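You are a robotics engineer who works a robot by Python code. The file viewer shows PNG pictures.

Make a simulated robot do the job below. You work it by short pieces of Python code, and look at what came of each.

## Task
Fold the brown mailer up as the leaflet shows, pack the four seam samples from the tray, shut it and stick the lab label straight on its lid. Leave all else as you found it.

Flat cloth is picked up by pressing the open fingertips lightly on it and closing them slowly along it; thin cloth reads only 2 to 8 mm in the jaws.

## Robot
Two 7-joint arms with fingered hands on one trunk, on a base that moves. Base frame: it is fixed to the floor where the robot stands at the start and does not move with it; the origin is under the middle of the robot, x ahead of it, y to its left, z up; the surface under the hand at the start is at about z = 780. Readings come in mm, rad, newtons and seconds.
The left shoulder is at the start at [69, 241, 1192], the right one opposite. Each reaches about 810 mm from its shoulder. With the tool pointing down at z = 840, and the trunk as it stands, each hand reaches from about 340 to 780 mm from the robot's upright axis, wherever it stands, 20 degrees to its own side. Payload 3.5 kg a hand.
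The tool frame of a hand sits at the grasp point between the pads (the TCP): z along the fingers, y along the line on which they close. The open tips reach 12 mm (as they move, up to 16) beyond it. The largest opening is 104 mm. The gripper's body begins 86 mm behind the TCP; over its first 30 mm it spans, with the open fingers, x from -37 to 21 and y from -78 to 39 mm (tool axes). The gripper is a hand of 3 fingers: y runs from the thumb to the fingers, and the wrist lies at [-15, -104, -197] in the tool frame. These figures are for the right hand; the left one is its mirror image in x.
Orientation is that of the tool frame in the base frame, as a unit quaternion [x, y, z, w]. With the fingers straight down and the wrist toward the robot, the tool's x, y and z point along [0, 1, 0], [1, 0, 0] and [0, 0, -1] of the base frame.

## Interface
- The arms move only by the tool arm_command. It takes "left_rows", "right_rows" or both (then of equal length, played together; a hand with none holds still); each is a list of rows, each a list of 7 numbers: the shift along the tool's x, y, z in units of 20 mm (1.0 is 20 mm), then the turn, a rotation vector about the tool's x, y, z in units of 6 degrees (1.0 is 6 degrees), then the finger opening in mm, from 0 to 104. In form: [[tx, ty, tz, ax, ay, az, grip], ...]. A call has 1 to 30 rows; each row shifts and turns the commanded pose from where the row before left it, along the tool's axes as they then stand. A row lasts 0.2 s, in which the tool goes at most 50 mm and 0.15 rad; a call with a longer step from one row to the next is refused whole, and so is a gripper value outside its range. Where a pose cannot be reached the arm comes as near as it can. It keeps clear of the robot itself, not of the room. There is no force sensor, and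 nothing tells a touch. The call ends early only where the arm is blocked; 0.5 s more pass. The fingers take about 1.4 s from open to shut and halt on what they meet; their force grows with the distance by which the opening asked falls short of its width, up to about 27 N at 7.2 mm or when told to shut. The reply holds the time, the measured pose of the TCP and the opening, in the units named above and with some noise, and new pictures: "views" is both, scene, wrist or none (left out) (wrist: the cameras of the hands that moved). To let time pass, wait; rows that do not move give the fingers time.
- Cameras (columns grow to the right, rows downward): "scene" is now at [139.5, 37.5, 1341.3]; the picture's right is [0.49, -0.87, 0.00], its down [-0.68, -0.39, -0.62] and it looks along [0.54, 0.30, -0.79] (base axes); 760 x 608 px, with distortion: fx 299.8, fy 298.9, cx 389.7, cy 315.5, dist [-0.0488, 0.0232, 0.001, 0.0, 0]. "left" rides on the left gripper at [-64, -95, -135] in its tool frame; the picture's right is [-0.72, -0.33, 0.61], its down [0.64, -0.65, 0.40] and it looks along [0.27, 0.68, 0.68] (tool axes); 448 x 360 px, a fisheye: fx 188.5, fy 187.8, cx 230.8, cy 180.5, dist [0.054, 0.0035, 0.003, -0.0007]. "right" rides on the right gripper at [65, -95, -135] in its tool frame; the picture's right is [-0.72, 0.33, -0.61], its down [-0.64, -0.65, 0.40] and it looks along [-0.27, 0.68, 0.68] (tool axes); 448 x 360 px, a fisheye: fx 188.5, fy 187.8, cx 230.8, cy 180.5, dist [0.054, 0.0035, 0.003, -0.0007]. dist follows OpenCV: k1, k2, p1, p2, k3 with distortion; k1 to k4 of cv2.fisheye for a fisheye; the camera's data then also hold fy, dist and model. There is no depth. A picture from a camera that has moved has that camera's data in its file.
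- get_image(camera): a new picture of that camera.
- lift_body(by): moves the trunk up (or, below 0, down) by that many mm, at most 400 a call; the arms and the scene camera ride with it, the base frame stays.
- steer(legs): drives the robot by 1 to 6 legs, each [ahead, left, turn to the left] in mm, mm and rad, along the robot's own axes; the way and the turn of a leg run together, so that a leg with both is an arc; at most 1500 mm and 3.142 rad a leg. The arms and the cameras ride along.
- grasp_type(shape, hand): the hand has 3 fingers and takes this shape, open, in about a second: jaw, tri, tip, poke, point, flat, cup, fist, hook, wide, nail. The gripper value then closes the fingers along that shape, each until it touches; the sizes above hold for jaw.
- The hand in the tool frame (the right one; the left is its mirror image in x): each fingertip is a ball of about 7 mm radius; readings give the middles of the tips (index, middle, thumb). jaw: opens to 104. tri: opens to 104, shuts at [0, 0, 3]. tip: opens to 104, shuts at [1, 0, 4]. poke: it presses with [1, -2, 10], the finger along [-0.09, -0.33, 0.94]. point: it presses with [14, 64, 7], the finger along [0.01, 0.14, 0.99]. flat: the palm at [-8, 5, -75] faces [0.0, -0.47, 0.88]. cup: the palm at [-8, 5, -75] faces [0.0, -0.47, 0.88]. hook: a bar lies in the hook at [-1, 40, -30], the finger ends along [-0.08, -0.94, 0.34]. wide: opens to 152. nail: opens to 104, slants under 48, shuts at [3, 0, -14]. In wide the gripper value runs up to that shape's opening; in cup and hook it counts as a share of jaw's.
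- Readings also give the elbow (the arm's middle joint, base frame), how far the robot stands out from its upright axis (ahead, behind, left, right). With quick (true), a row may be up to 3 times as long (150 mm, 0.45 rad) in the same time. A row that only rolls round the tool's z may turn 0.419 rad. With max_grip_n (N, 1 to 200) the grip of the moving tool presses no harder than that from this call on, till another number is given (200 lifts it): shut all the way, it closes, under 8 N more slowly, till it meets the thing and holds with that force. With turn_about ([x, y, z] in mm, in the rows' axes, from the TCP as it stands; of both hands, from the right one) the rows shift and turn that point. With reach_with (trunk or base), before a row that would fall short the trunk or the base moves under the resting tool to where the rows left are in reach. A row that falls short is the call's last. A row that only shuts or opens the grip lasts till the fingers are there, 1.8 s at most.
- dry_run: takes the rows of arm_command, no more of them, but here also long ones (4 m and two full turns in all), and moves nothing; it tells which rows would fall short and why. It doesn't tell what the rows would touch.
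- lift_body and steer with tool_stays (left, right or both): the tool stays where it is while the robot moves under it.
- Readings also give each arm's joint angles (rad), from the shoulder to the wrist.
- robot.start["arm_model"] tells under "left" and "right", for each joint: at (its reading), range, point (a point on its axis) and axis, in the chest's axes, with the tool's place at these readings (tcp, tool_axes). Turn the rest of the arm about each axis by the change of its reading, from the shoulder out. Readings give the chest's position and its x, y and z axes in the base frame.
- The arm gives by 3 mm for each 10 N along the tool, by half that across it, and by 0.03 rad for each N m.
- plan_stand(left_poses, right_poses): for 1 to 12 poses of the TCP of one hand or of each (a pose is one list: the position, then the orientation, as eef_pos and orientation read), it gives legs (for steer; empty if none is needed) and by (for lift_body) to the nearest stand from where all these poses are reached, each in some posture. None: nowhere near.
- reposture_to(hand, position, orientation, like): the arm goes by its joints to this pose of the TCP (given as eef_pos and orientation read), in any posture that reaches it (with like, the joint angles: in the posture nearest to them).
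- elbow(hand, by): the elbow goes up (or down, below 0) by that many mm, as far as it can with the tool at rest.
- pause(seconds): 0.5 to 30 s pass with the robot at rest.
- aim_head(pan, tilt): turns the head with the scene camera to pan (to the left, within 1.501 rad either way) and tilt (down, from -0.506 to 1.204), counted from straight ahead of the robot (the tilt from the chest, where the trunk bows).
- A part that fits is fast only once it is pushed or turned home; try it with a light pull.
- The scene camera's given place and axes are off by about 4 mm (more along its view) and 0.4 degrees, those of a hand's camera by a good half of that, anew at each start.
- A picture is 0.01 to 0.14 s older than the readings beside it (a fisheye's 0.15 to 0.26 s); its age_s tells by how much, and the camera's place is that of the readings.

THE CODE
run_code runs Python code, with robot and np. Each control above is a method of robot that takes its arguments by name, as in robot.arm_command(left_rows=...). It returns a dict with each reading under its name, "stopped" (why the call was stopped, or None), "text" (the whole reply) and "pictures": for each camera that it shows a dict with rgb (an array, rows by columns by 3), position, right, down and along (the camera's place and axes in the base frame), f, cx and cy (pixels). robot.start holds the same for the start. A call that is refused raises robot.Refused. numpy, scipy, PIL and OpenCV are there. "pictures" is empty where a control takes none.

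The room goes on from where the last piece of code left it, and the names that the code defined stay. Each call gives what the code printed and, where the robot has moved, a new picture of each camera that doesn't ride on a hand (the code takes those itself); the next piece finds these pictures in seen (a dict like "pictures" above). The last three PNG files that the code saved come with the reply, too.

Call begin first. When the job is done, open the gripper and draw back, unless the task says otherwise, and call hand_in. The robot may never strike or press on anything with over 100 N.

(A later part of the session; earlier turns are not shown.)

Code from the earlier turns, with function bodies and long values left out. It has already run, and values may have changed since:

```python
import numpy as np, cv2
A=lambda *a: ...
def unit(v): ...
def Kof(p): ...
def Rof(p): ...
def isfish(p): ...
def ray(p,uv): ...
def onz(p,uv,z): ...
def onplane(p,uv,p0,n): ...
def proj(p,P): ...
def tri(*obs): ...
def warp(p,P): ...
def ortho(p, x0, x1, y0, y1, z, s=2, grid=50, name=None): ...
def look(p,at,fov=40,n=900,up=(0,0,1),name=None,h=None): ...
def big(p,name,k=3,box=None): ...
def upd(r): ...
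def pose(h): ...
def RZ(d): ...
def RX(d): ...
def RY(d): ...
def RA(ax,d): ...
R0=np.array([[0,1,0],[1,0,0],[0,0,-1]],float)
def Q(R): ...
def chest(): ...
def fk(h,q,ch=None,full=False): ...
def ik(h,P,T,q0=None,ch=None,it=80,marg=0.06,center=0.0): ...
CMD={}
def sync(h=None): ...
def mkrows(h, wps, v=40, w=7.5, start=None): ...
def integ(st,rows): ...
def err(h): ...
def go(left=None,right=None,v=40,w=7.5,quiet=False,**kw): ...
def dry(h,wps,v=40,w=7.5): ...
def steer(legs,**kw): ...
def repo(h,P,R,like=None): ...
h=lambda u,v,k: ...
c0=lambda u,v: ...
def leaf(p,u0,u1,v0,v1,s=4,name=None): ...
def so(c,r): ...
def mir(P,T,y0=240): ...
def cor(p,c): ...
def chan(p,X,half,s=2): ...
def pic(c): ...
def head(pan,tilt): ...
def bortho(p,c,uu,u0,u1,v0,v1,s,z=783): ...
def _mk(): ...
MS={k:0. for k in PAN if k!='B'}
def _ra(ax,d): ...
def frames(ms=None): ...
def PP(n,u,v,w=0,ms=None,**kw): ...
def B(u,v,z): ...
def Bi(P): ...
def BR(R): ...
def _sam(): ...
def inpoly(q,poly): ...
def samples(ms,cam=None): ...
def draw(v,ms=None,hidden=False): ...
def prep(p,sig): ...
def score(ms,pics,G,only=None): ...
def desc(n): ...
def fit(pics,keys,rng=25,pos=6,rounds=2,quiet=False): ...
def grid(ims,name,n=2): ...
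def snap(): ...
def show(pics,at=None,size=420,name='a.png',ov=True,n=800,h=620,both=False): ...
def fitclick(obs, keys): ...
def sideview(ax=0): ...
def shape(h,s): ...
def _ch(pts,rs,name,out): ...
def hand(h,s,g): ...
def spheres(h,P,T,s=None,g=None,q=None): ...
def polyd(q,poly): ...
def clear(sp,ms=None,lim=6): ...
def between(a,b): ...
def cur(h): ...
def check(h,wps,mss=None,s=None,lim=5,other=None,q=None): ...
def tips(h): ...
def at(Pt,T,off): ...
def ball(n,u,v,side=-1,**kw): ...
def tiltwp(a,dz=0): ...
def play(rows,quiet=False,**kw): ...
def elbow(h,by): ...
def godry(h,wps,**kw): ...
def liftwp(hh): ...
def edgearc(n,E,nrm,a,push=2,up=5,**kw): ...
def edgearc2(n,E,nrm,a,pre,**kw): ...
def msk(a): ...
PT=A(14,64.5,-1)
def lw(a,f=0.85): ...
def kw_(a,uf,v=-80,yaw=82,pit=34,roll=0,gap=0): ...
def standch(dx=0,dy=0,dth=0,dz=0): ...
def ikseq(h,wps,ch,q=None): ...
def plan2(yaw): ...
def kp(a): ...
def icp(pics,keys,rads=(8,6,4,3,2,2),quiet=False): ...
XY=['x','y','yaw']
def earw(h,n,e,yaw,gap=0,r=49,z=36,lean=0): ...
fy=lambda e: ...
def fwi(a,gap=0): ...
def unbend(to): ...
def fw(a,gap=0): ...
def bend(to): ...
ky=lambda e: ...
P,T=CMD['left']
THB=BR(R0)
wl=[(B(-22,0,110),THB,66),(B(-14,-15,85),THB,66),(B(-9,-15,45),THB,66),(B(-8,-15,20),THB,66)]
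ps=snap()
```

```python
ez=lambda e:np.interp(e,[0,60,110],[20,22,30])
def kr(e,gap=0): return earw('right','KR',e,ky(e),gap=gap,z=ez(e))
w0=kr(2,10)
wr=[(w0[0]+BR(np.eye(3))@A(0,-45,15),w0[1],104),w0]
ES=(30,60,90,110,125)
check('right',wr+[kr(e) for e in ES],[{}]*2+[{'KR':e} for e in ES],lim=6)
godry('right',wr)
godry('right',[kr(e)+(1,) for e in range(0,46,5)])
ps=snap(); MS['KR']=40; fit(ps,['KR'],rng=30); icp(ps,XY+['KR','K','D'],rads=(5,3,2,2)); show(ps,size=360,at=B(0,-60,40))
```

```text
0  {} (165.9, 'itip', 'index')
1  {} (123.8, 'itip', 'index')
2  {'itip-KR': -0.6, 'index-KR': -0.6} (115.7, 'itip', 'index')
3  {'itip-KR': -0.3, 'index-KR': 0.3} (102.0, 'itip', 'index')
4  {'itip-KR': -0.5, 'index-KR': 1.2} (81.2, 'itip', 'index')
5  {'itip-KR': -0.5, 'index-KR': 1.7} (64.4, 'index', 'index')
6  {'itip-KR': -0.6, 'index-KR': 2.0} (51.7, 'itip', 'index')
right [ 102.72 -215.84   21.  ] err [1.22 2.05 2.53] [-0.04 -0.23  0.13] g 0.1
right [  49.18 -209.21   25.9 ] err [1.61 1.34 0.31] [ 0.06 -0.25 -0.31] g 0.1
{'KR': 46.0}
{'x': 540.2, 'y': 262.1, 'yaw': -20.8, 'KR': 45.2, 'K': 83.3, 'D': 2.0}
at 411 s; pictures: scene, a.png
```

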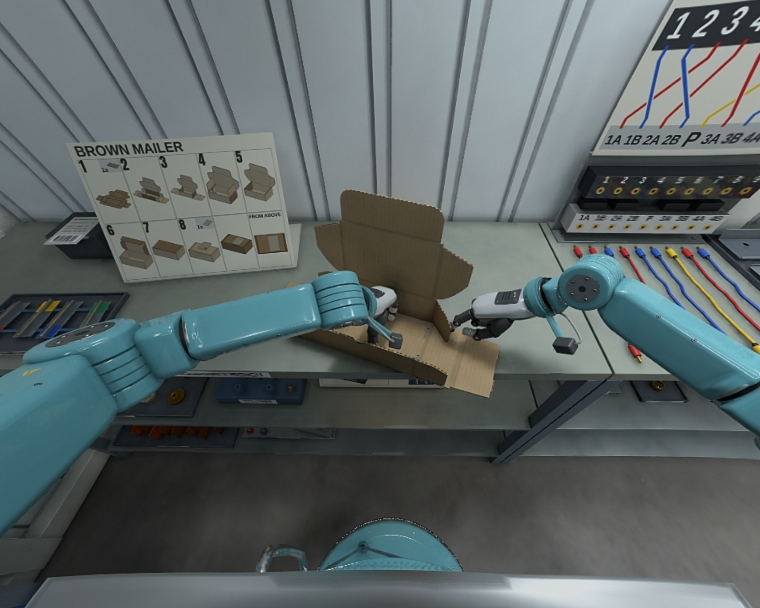

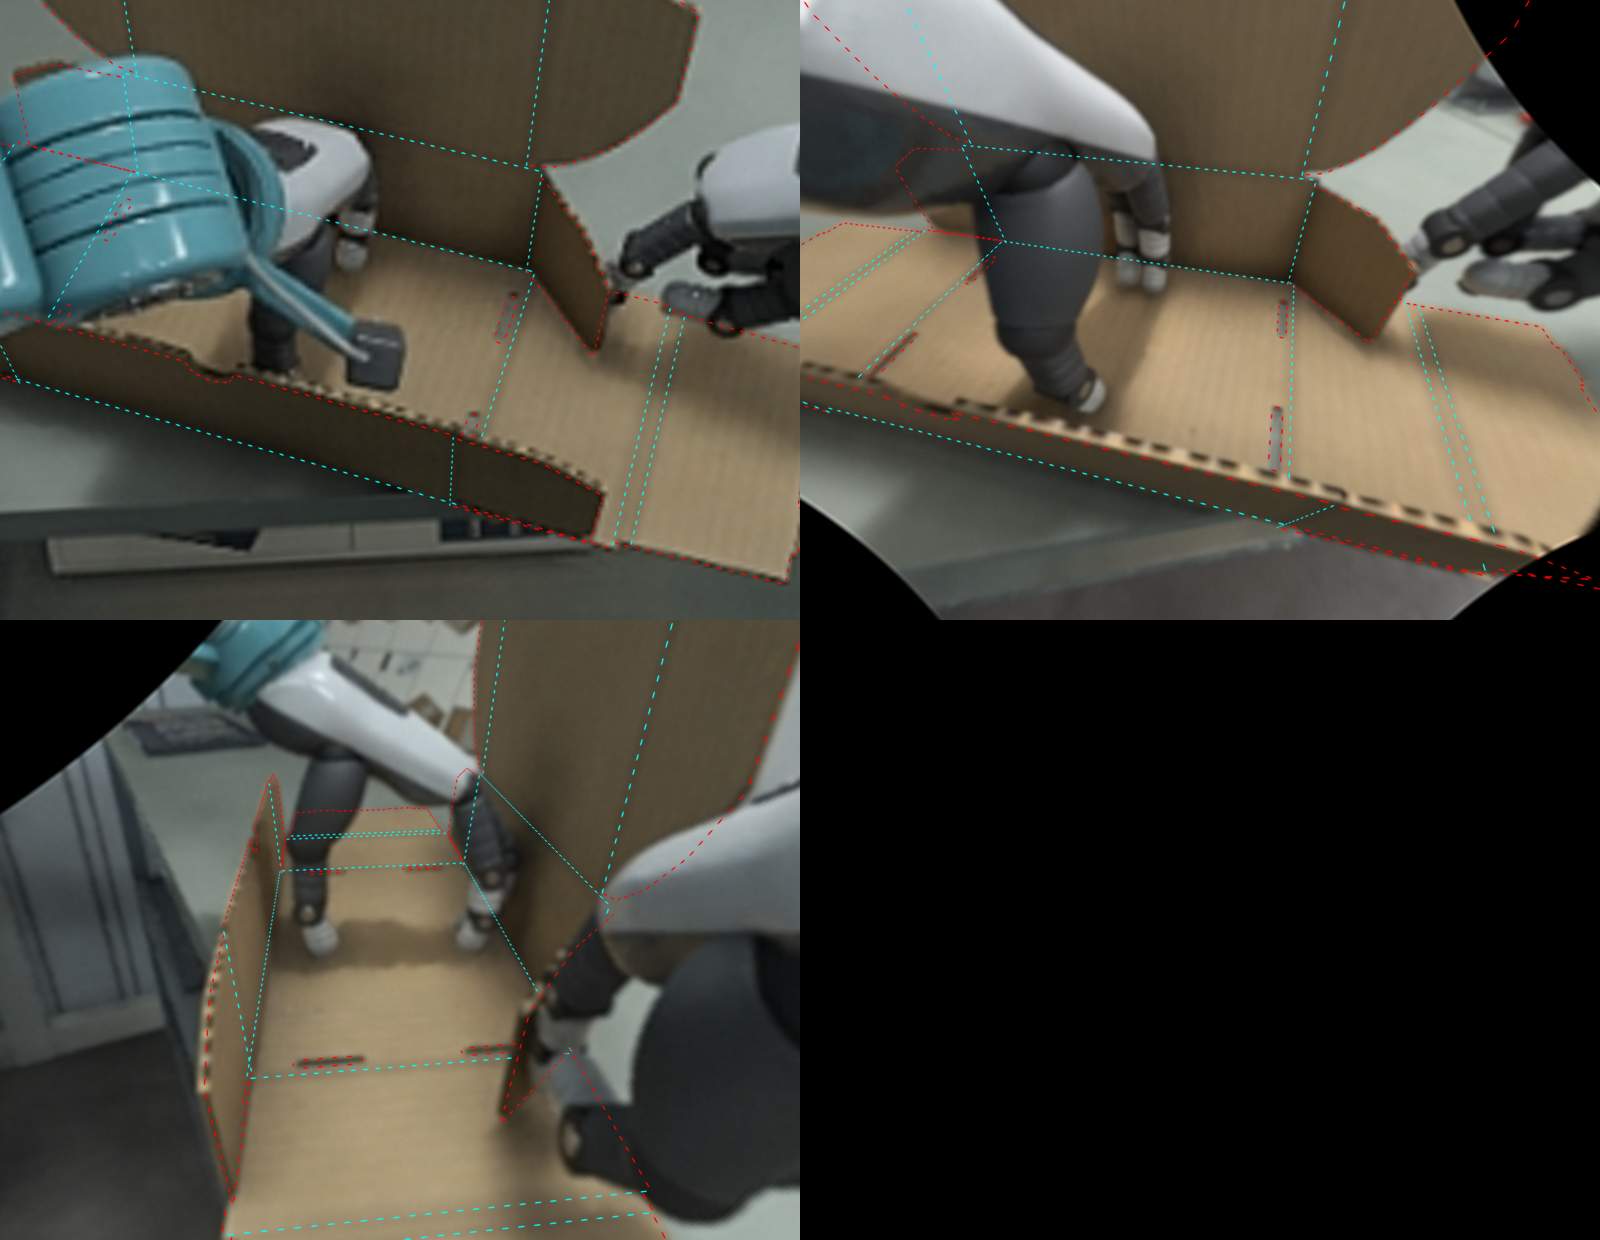

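```python
godry('right',[kr(e)+(1,) for e in range(50,126,5)]); robot.pause(seconds=1)
godry('right',[kr(e)+(1,) for e in range(120,69,-8)])
P,T=CMD['right']; go(right=(P+BR(np.eye(3))@A(0,-50,30),T))
ps=snap(); MS['KR']=85; fit(ps,['KR'],rng=30); icp(ps,XY+['KR','K','D','F'],rads=(4,3,2,2)); show(ps,size=360,at=B(0,-60,40))
```

```text
right [   5.22 -146.44   36.7 ] err [-0.54  0.34  0.9 ] [ 0.1  -0.05  0.08] g 0.1
right [  24.35 -192.34   30.  ] err [1.03 1.36 0.39] [ 0.11 -0.4  -0.44] g 96.0
right [  21.56 -242.49   59.4 ] err [-1.63  2.2  -0.21] [ 0.01 -0.36  0.17] g 96.0
{'KR': 81.4}
{'x': 540.3, 'y': 261.9, 'yaw': -20.8, 'KR': 82.1, 'K': 84.1, 'D': 0.2, 'F': 87.8}
at 419 s; pictures: scene, a.png
```

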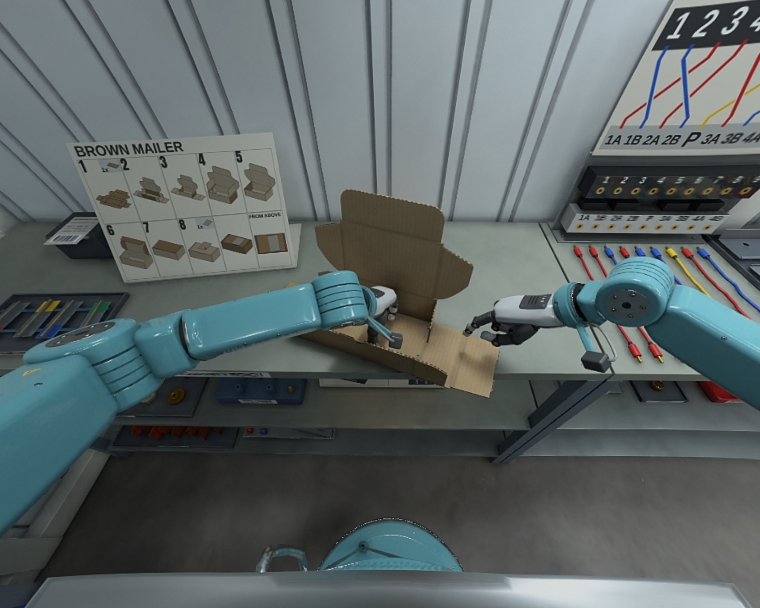

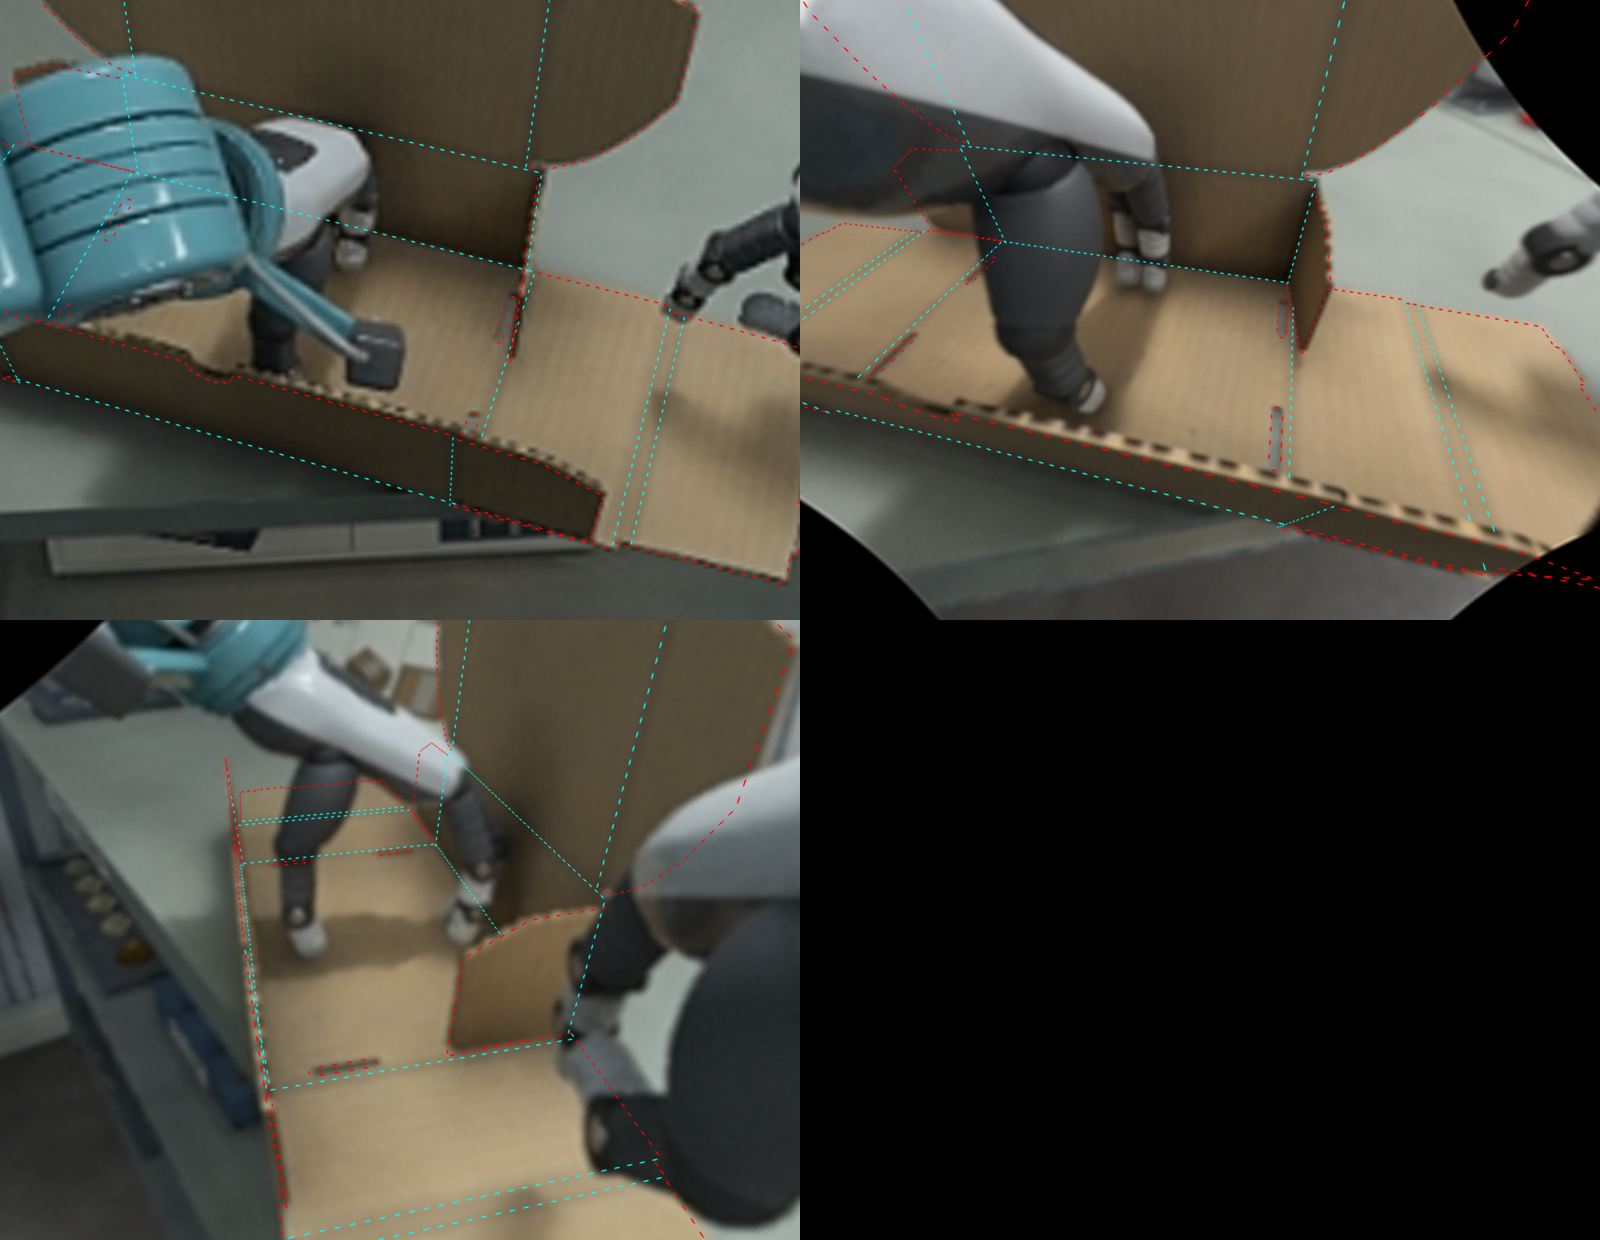

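```python
go(left=[(B(5,-15,11),THB,66,1),(B(-14,-15,11),THB,66,5),(B(-14,-15,8.5),THB,66,1)])
ps=snap(); MS['F']=85; icp(ps,XY+['KR','K','D','F'],rads=(4,3,2,2))
fy=lambda e:np.interp(e,[0,126],[72,88])
def fr(e,gap=0): return earw('right','FR',e,fy(e),gap=gap,z=ez(e))
w0=fr(0,12)
wr=[(CMD['right'][0]+BR(np.eye(3))@A(-20,-20,40),None,104),(w0[0]+BR(np.eye(3))@A(0,-35,70),w0[1],104),w0]
check('right',wr+[fr(e) for e in ES],[{}]*3+[{'FR':e} for e in ES],lim=8)
print(dry('right',wr+[fr(e) for e in ES]))
```

```text
left [-11.67 -15.45  14.  ] err [ 2.02 -1.25  5.5 ] [ 0.13 -0.19 -0.08] g 63.5
{'x': 540.2, 'y': 261.8, 'yaw': -20.8, 'KR': 82.1, 'K': 88.1, 'D': 0.5, 'F': 87.0}
0  {} (139.8, 'index', 'cam')
1 IK!10/3 {} (88.8, 'index', 'cam')
2  {} (85.7, 'palm', 'cam')
3  {'itip-FR': -0.3, 'index-FR': 0.4} (93.9, 'palm', 'cam')
4  {'itip-FR': -0.4, 'index-FR': 1.0} (93.9, 'palm', 'cam')
5  {'itip-FR': -0.5, 'index-FR': 1.3} (85.1, 'index', 'palm')
6  {'itip-FR': -0.5, 'index-FR': 1.3} (68.2, 'index', 'palm')
7  {'itip-FR': -0.4, 'index-FR': 1.3} (58.3, 'index', 'palm')
right hand would fall short: row 5 (row 5: joint 4 at its end (1 is at the shoulder); short by 5.0 mm and 0.0 rad; another posture of the arm reaches the last pose; with reach_with the robot looks for a place from which the rows are in reach)
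right fingertips at the last pose, as now bent (base frame): [[489.0, 190.0, 814.0], [483.0, 117.0, 871.0], [473.0, 163.0, 841.0]]
at 421 s; pictures: scene
```

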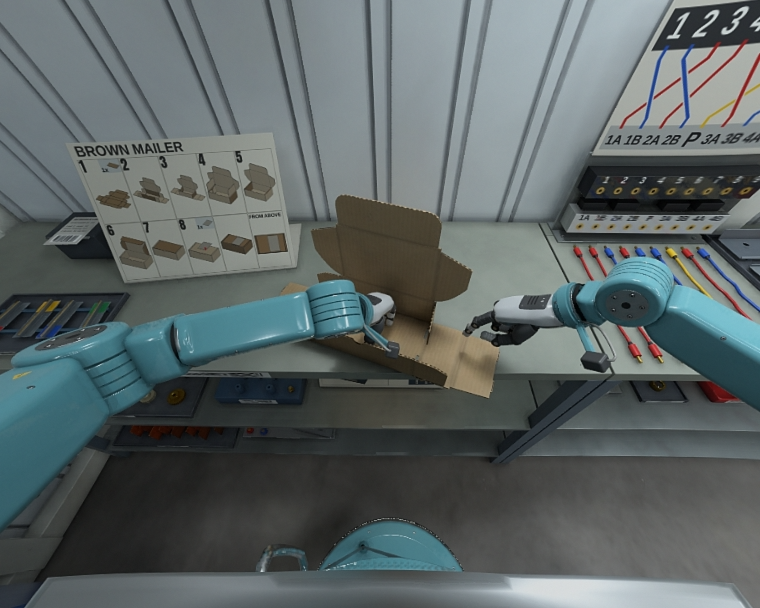

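```python
go(left=[(B(-16.5,-15,9),THB,66,2)])
wr=[(at(B(-20,-200,45),BR(RZ(80)@R0),PT),BR(RZ(80)@R0),104),(w0[0]+BR(np.eye(3))@A(0,-42,8),w0[1],104),w0]
check('right',wr,lim=8); godry('right',wr)
godry('right',[fr(e)+(1,) for e in range(0,46,5)])
ps=snap(); MS['FR']=44; fit(ps,['FR'],rng=30); icp(ps,XY+['FR','F'],rads=(5,3,2,2)); show(ps,size=360,at=B(-20,-60,40))
```

```text
left [-12.63 -15.3   14.9 ] err [ 3.51 -1.65  5.9 ] [ 0.04 -0.25 -0.08] g 62.8
0  {} (142.6, 'index', 'cam')
1  {} (121.3, 'index', 'cam')
2  {} (86.4, 'palm', 'cam')
right [ -94.75 -219.19   21.4 ] err [ 0.63 -0.26  1.8 ] [-0.04 -0.11  0.24] g 96.0
right [ -40.11 -210.12   24.2 ] err [0.13 1.29 0.56] [-0.07 -0.22  0.07] g 0.2
{'FR': 44.6}
{'x': 540.4, 'y': 262.6, 'yaw': -20.9, 'FR': 43.8, 'F': 85.2}
at 426 s; pictures: scene, a.png
```

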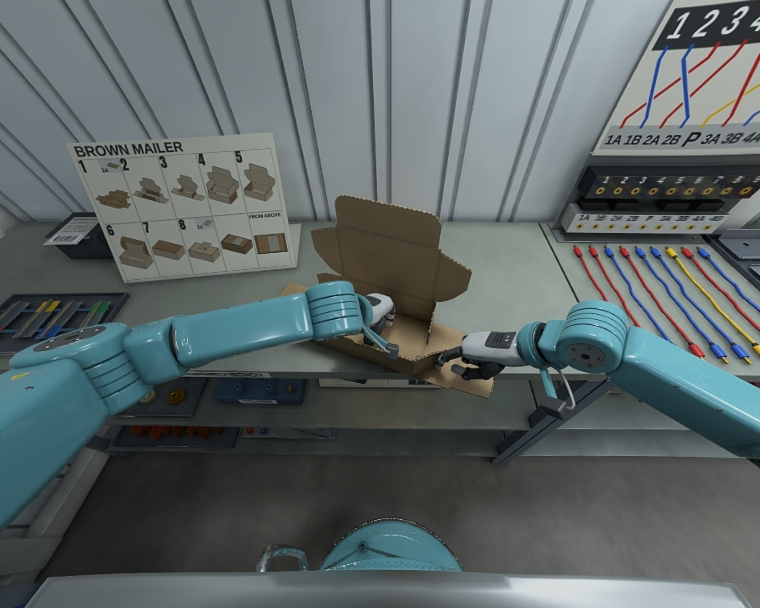

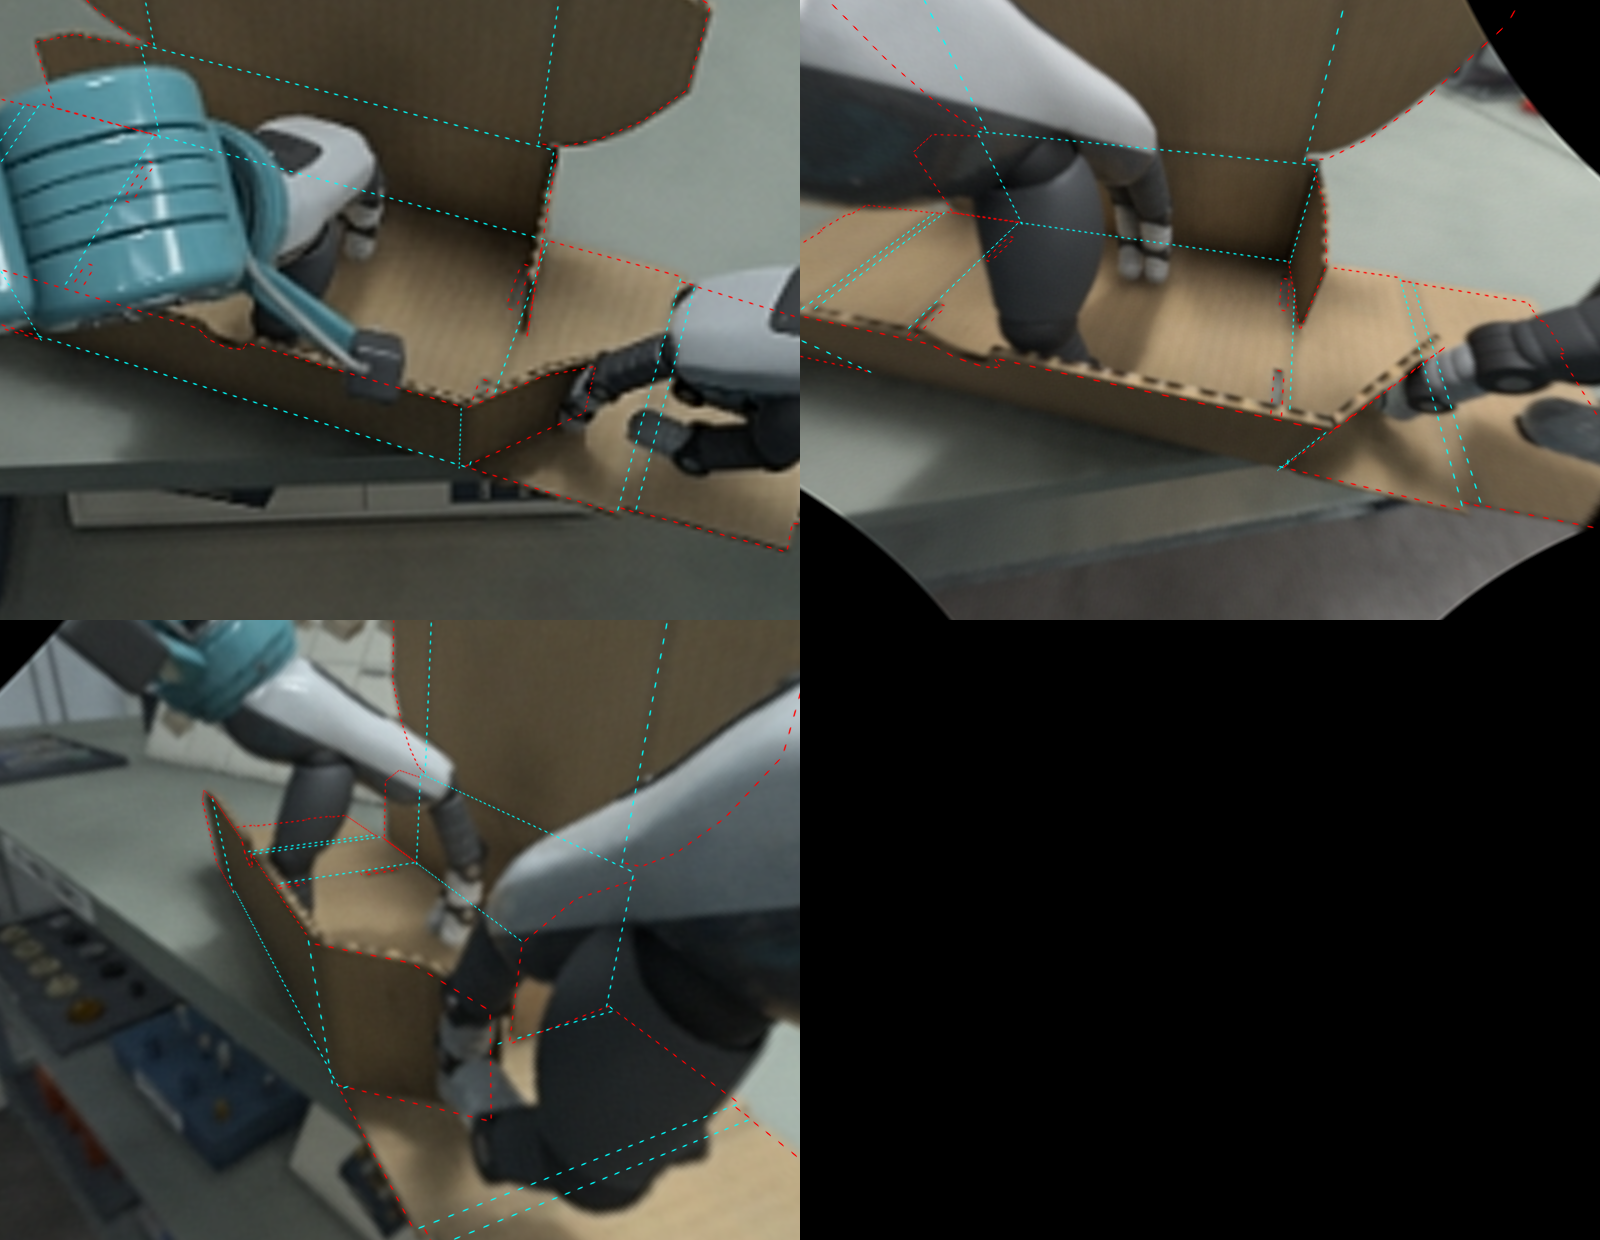

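```python
godry('right',[fr(e)+(1,) for e in range(51,127,5)]); robot.pause(seconds=1)
godry('right',[fr(e)+(1,) for e in range(120,69,-8)])
P,T=CMD['right']; go(right=(P+BR(np.eye(3))@A(0,-50,40),T))
ps=snap(); MS['FR']=85; fit(ps,['FR'],rng=30); icp(ps,XY+['KR','K','FR','F'],rads=(4,3,2,2)); show(ps,size=360,at=B(0,-60,40))
```

```text
right [ -12.18 -147.42   36.3 ] err [0.98 0.   1.98] [ 0.04 -0.36 -0.19] g 95.8
right [ -19.94 -193.83   29.2 ] err [ 1.34 -0.44  1.01] [ 0.25  0.05 -0.06] g 96.0
right [ -23.21 -243.35   67.2 ] err [-1.54  1.17 -0.99] [ 0.33 -0.09 -0.06] g 96.0
{'FR': 87.4}
{'x': 540.3, 'y': 262.5, 'yaw': -21.0, 'KR': 82.6, 'K': 89.0, 'FR': 88.1, 'F': 84.1}
at 434 s; pictures: scene, a.png
```

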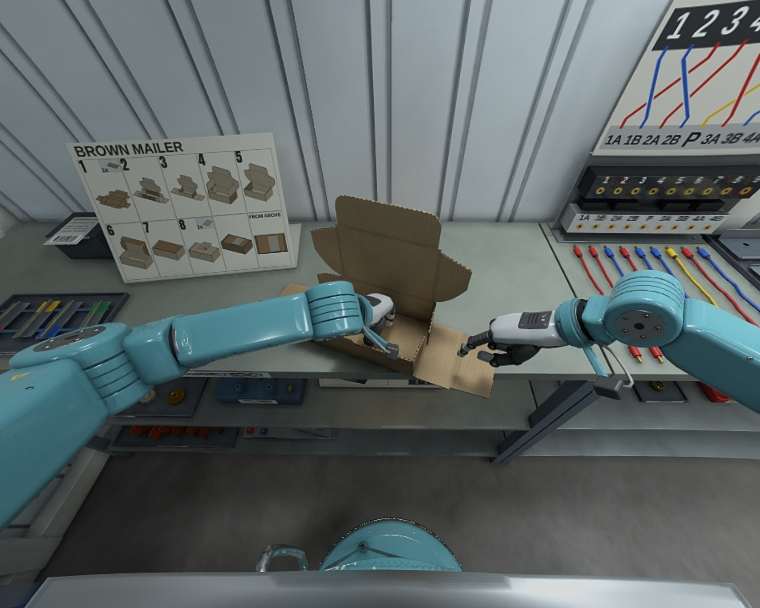

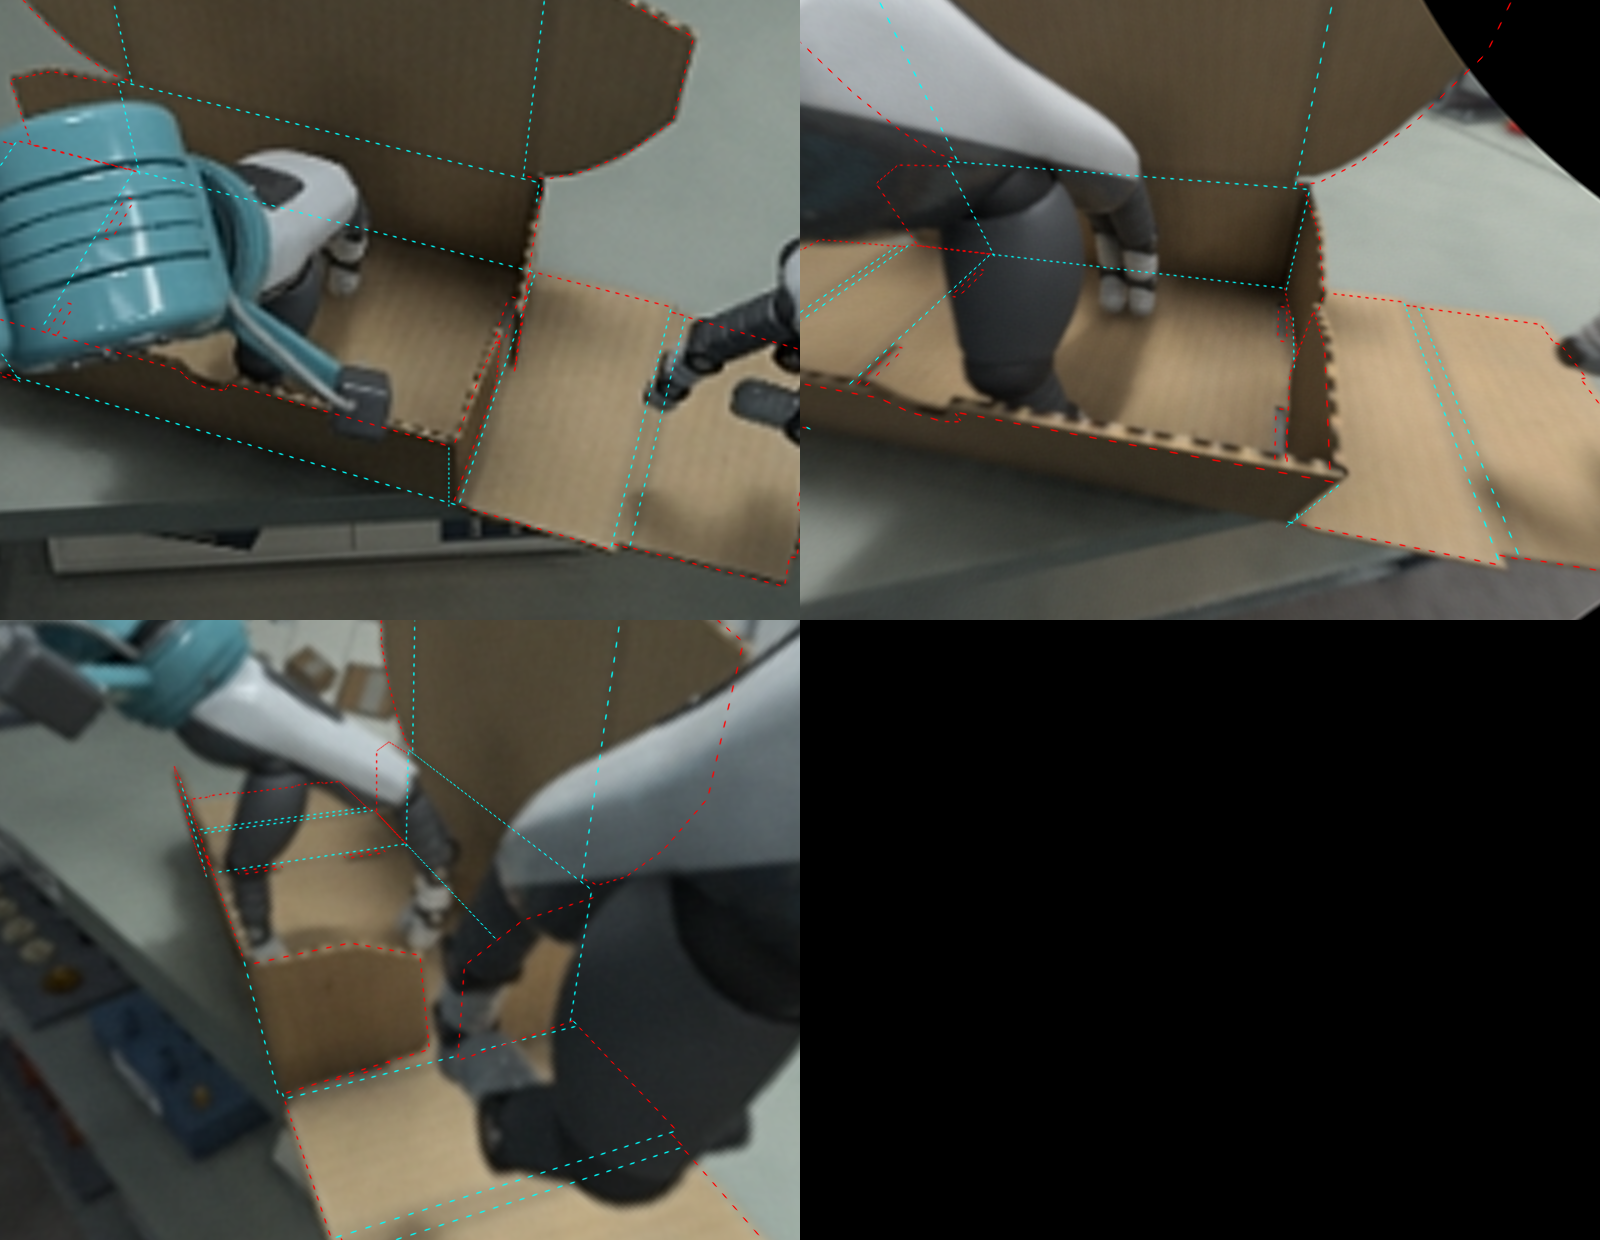

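```python
go(right=(CMD['right'][0]+A(30,-60,60),None))
go(left=[(B(-8,-15,11),THB,66,2),(B(-6,-15,25),THB,66),(B(-8,-15,90),THB,66),(B(-30,10,120),THB,40)])
ps=snap(); icp(ps,XY+['F','K'],rads=(4,3,2,2))
def movebox(h,x,y,yaw,v=32,lift=3):
    TP=BR(RY(MS['F']-88)@R0); Pp=PP('F',-112,v)
    wl=[(Pp+A(0,0,60),TP,34),(Pp,TP,34)]; check(h,wl,lim=3); godry(h,wl); go(**{h:(None,None,0)})
    P,T=CMD[h]; loc=Bi(P); Tl=RZ(-MS['yaw'])@T
    a=A(MS['x'],MS['y'],MS['yaw']); b=A(x,y,yaw); wps=[(P+A(0,0,lift),T,0)]
    n=int(max(np.linalg.norm((b-a)[:2])/8,abs(b[2]-a[2])/2,2))
    for t in np.linspace(0,1,n+1)[1:]:
        MS.update(dict(zip(XY,a+(b-a)*t))); wps.append((B(*loc)+A(0,0,lift),BR(Tl),0))
    wps.append((B(*loc),BR(Tl),0)); godry(h,wps); go(**{h:(None,None,30)}); go(**{h:(CMD[h][0]+A(0,0,70),None,30)})
movebox('left',548,222,10)
ps=snap(); fit(ps,['yaw','y','x'],pos=12); icp(ps,XY+['F','K','FR','KR']); show(ps,size=480,at=B(0,0,40))
```

```text
right [  28.99 -289.61  128.5 ] err [ 0.16 -0.63  0.31] [ 0.33 -0.09  0.08] g 96.0
left [-30.72   9.97 121.  ] err [-0.69  0.23  1.  ] [ 0.13 -0.19 -0.08] g 42.8
{'x': 540.2, 'y': 262.3, 'yaw': -20.7, 'F': 83.5, 'K': 89.1}
0  {} (240.6, 'index', 'itip')
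1  {} (237.3, 'palm', 'itip')
left [-72.09  30.89  46.3 ] err [-0.37 -1.05 -0.11] [ 0.12  0.14 -0.12] g 32.3
left [-72.18  30.85  46.3 ] err [-0.47 -1.05 -0.11] [ 0.03  0.08 -0.12] g 0.0
left [-71.48  32.3   45.6 ] err [ 0.58  0.41 -0.81] [-0.12 -0.28 -0.26] g 0.0
left [-71.73  33.16  44.6 ] err [ 0.18  1.21 -1.81] [-0.12 -0.28 -0.26] g 32.1
left [-73.02  32.17 114.7 ] err [-0.92  0.01 -1.71] [-0.12 -0.28 -0.26] g 32.2
{'yaw': 5.2, 'y': 217.2, 'x': 544.4}
{'x': 539.1, 'y': 216.6, 'yaw': 7.1, 'F': 87.3, 'K': 90.7, 'FR': 87.7, 'KR': 83.8}
at 447 s; pictures: scene, a.png
```

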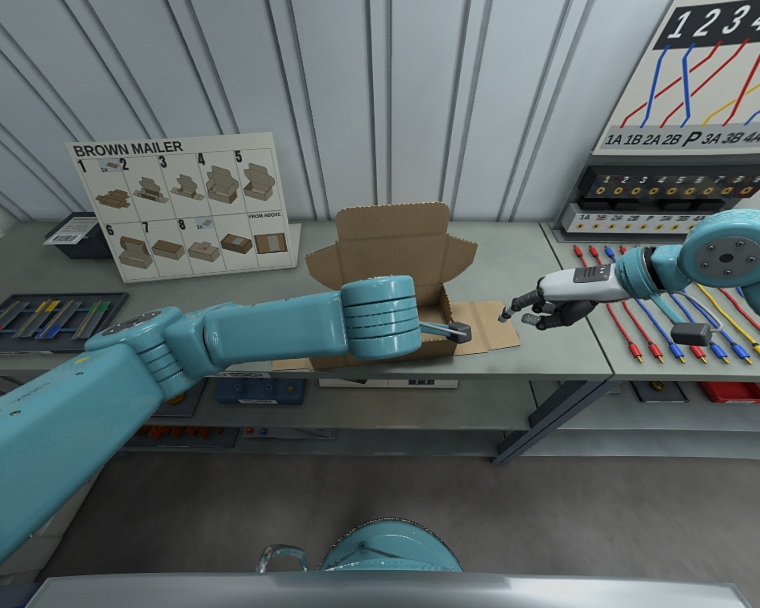

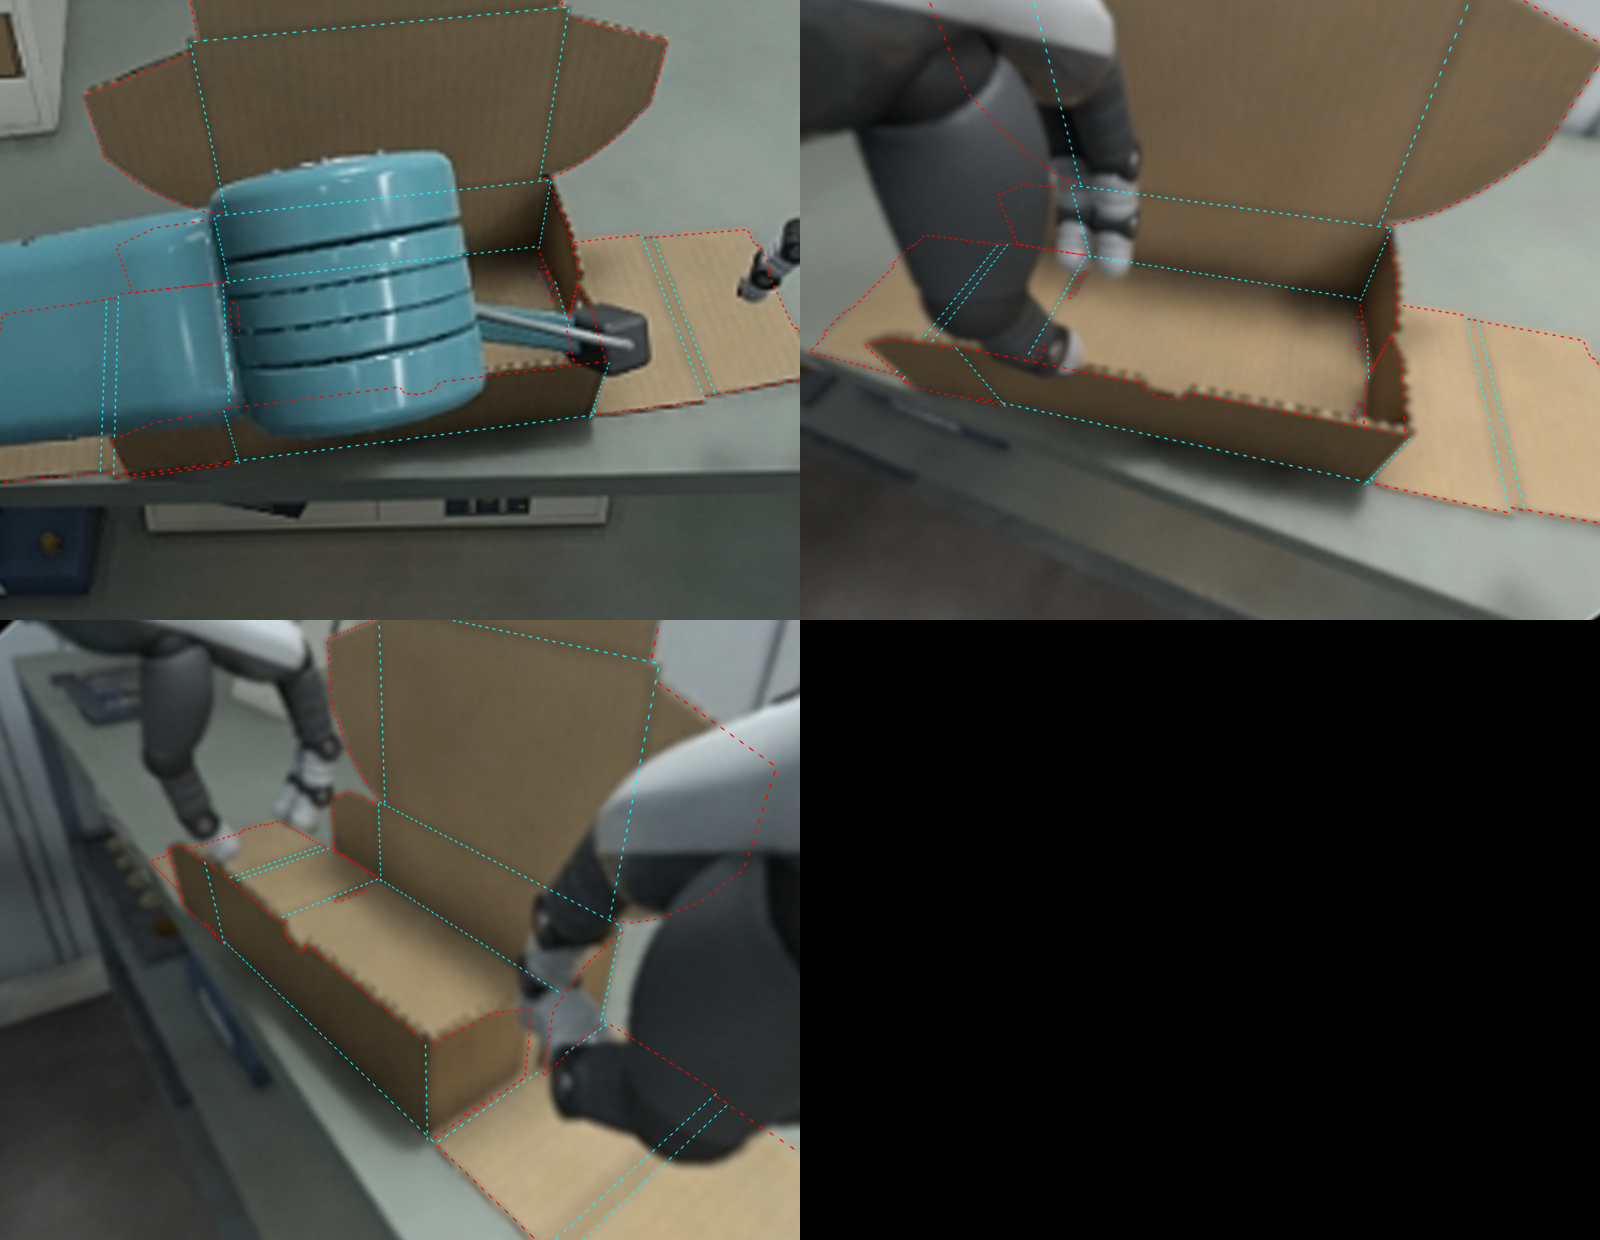

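```python
go(left=[(B(-40,200,140),BR(RZ(-60)@R0),30),(B(20,290,110),BR(RZ(-85)@R0),30)])
shape('left','point'); shape('right','jaw'); go(right=(None,None,66))
THB=BR(R0)
wr=[(B(-30,-120,130),BR(RZ(30)@R0),66),(B(-22,0,110),THB,66),(B(-12,15,85),THB,66),(B(-8,15,45),THB,66),(B(-7,15,20),THB,66)]
check('right',wr,lim=5); godry('right',wr); go(right=[(B(-7,15,10.5),THB,66,2),(B(3.5,15,10.5),THB,66,4),(B(3.5,15,8.5),THB,66,1)]); print(Bi(tips('right')))
ps=snap(); MS['K']=86; fit(ps,['K'],rng=10); icp(ps,XY+['KL','K','D','F'],rads=(4,3,2,2))
def kl(e,gap=0): return earw('left','KL',e,ky(e),gap=gap,z=ez(e))
w0=kl(0,10); wl=[(w0[0]+BR(np.eye(3))@A(0,45,15),w0[1],104),w0]
check('left',wl+[kl(e) for e in ES],[{}]*2+[{'KL':e} for e in ES],lim=25); print(dry('left',wl+[kl(e) for e in ES]))
```

```text
left [ 20.15 290.51 111.3 ] err [0.09 0.53 1.3 ] [-0.43 -0.28 -0.25] g 32.2
left point 0.2 [[-14.2, 64.4, -0.8], [10.0, -7.2, -53.9], [-18.6, 33.6, -26.3]]
right jaw 91.0 [[6.2, 58.3, 2.1], [-10.8, 51.5, 4.0], [1.7, -55.5, 3.9]]
right [-103.77 -223.85  128.1 ] err [ 0.16 -0.63 -0.09] [ 0.25  0.05 -0.06] g 66.2
0  {} (304.1, 'index', 'itip')
1  {} (204.2, 'itip', 'itip')
2  {} (179.9, 'cam', 'index')
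3  {'ttip-F': 4.4, 'thumb-F': 4.4} (166.0, 'cam', 'index')
4  {'ttip-F': 4.3, 'thumb-F': 4.3} (159.7, 'cam', 'index')
right [-6.75 17.45 23.8 ] err [-0.05  2.46  3.8 ] [ 0.17 -0.15 -0.17] g 68.3
right [ 4.6  16.34 14.4 ] err [0.93 1.47 5.9 ] [ 0.35 -0.47 -0.17] g 66.4
[[ 45.25  22.34  11.19]
 [ 43.     4.65  10.48]
 [-36.57  16.28  11.64]]
{'K': 85.8}
{'x': 539.4, 'y': 216.9, 'yaw': 6.9, 'KL': 1.7, 'K': 85.6, 'D': 0.8, 'F': 87.6}
0  {} (164.0, 'itip', 'index')
1  {'ttip-KL': 11.9, 'itip-KL': 10.5, 'index-KL': 10.1, 'itip-SL': 18.0, 'itip-table': 11.9, 'index-table': 22.7} (121.8, 'itip', 'index')
2  {'ttip-KL': 13.3, 'itip-KL': -0.2, 'index-KL': -0.2, 'itip-SL': 12.4, 'index-SL': 23.2, 'itip-PL': 24.5, 'itip-table': 15.6} (113.8, 'itip', 'index')
3  {'ttip-KL': 19.8, 'itip-KL': -0.3, 'index-KL': 0.6, 'itip-SL': 15.1, 'itip-table': 18.3} (100.3, 'itip', 'index')
4  {'itip-B': 21.0, 'itip-KL': -0.5, 'index-KL': 1.2, 'itip-SL': 20.7, 'itip-table': 23.9} (79.7, 'itip', 'index')
5  {'itip-B': 23.9, 'itip-KL': -0.5, 'index-KL': 1.6} (63.2, 'itip', 'index')
6  {'itip-B': 23.6, 'itip-KL': -0.5, 'index-KL': 1.7} (50.3, 'itip', 'index')
every row is in reach
left fingertips at the last pose, as now bent (base frame): [[552.0, 304.0, 813.0], [529.0, 374.0, 871.0], [529.0, 327.0, 840.0]]
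at 460 s; pictures: scene
```

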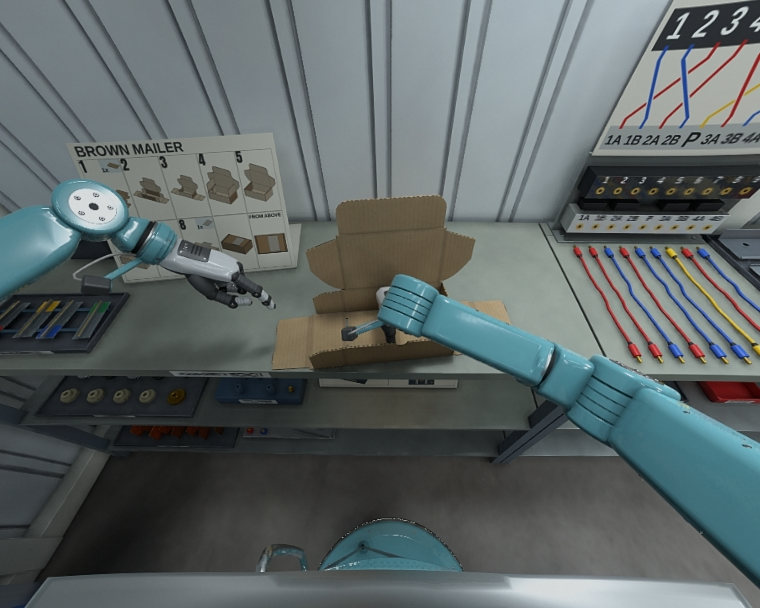

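```python
godry('left',wl)
godry('left',[kl(e)+(1,) for e in range(0,46,5)])
y0=MS['yaw']; ps=snap(); MS['KL']=40; fit(ps,['KL'],rng=30); icp(ps,XY+['KL','K'],rads=(5,3,2,2))
if abs(MS['KL']-45)<7 and abs(MS['yaw']-y0)<1.5:
    godry('left',[kl(e)+(1,) for e in range(51,127,5)]); robot.pause(seconds=1)
    godry('left',[kl(e)+(1,) for e in range(120,69,-8)])
    P,T=CMD['left']; go(left=(P+BR(np.eye(3))@A(0,50,30),T))
    ps=snap(); MS['KL']=85; fit(ps,['KL'],rng=30); icp(ps,XY+['KL','K','D','F'],rads=(4,3,2,2))
show(ps,size=360,at=B(0,60,40))
```

```text
left [102.69 218.43  17.9 ] err [-0.94  0.85 -1.29] [ 0.24 -0.22 -0.12] g 0.2
left [ 46.75 211.53  24.7 ] err [-0.28  0.47  0.37] [-0.06 -0.47 -0.06] g 0.2
{'KL': 45.4}
{'x': 541.8, 'y': 216.8, 'yaw': 7.0, 'KL': 47.2, 'K': 85.7}
left [  2.75 146.5   34.9 ] err [-1.78  0.61  0.92] [ 0.   -0.36 -0.14] g 96.1
left [ 21.74 194.75  27.4 ] err [-1.02  0.66 -0.45] [-0.2  -0.15 -0.07] g 96.0
left [ 21.6  244.64  57.1 ] err [-1.15  0.53 -0.75] [-0.18 -0.27 -0.07] g 96.0
{'KL': 82.0}
{'x': 541.7, 'y': 216.9, 'yaw': 6.9, 'KL': 82.7, 'K': 84.6, 'D': 1.9, 'F': 87.9}
at 473 s; pictures: scene, a.png
```

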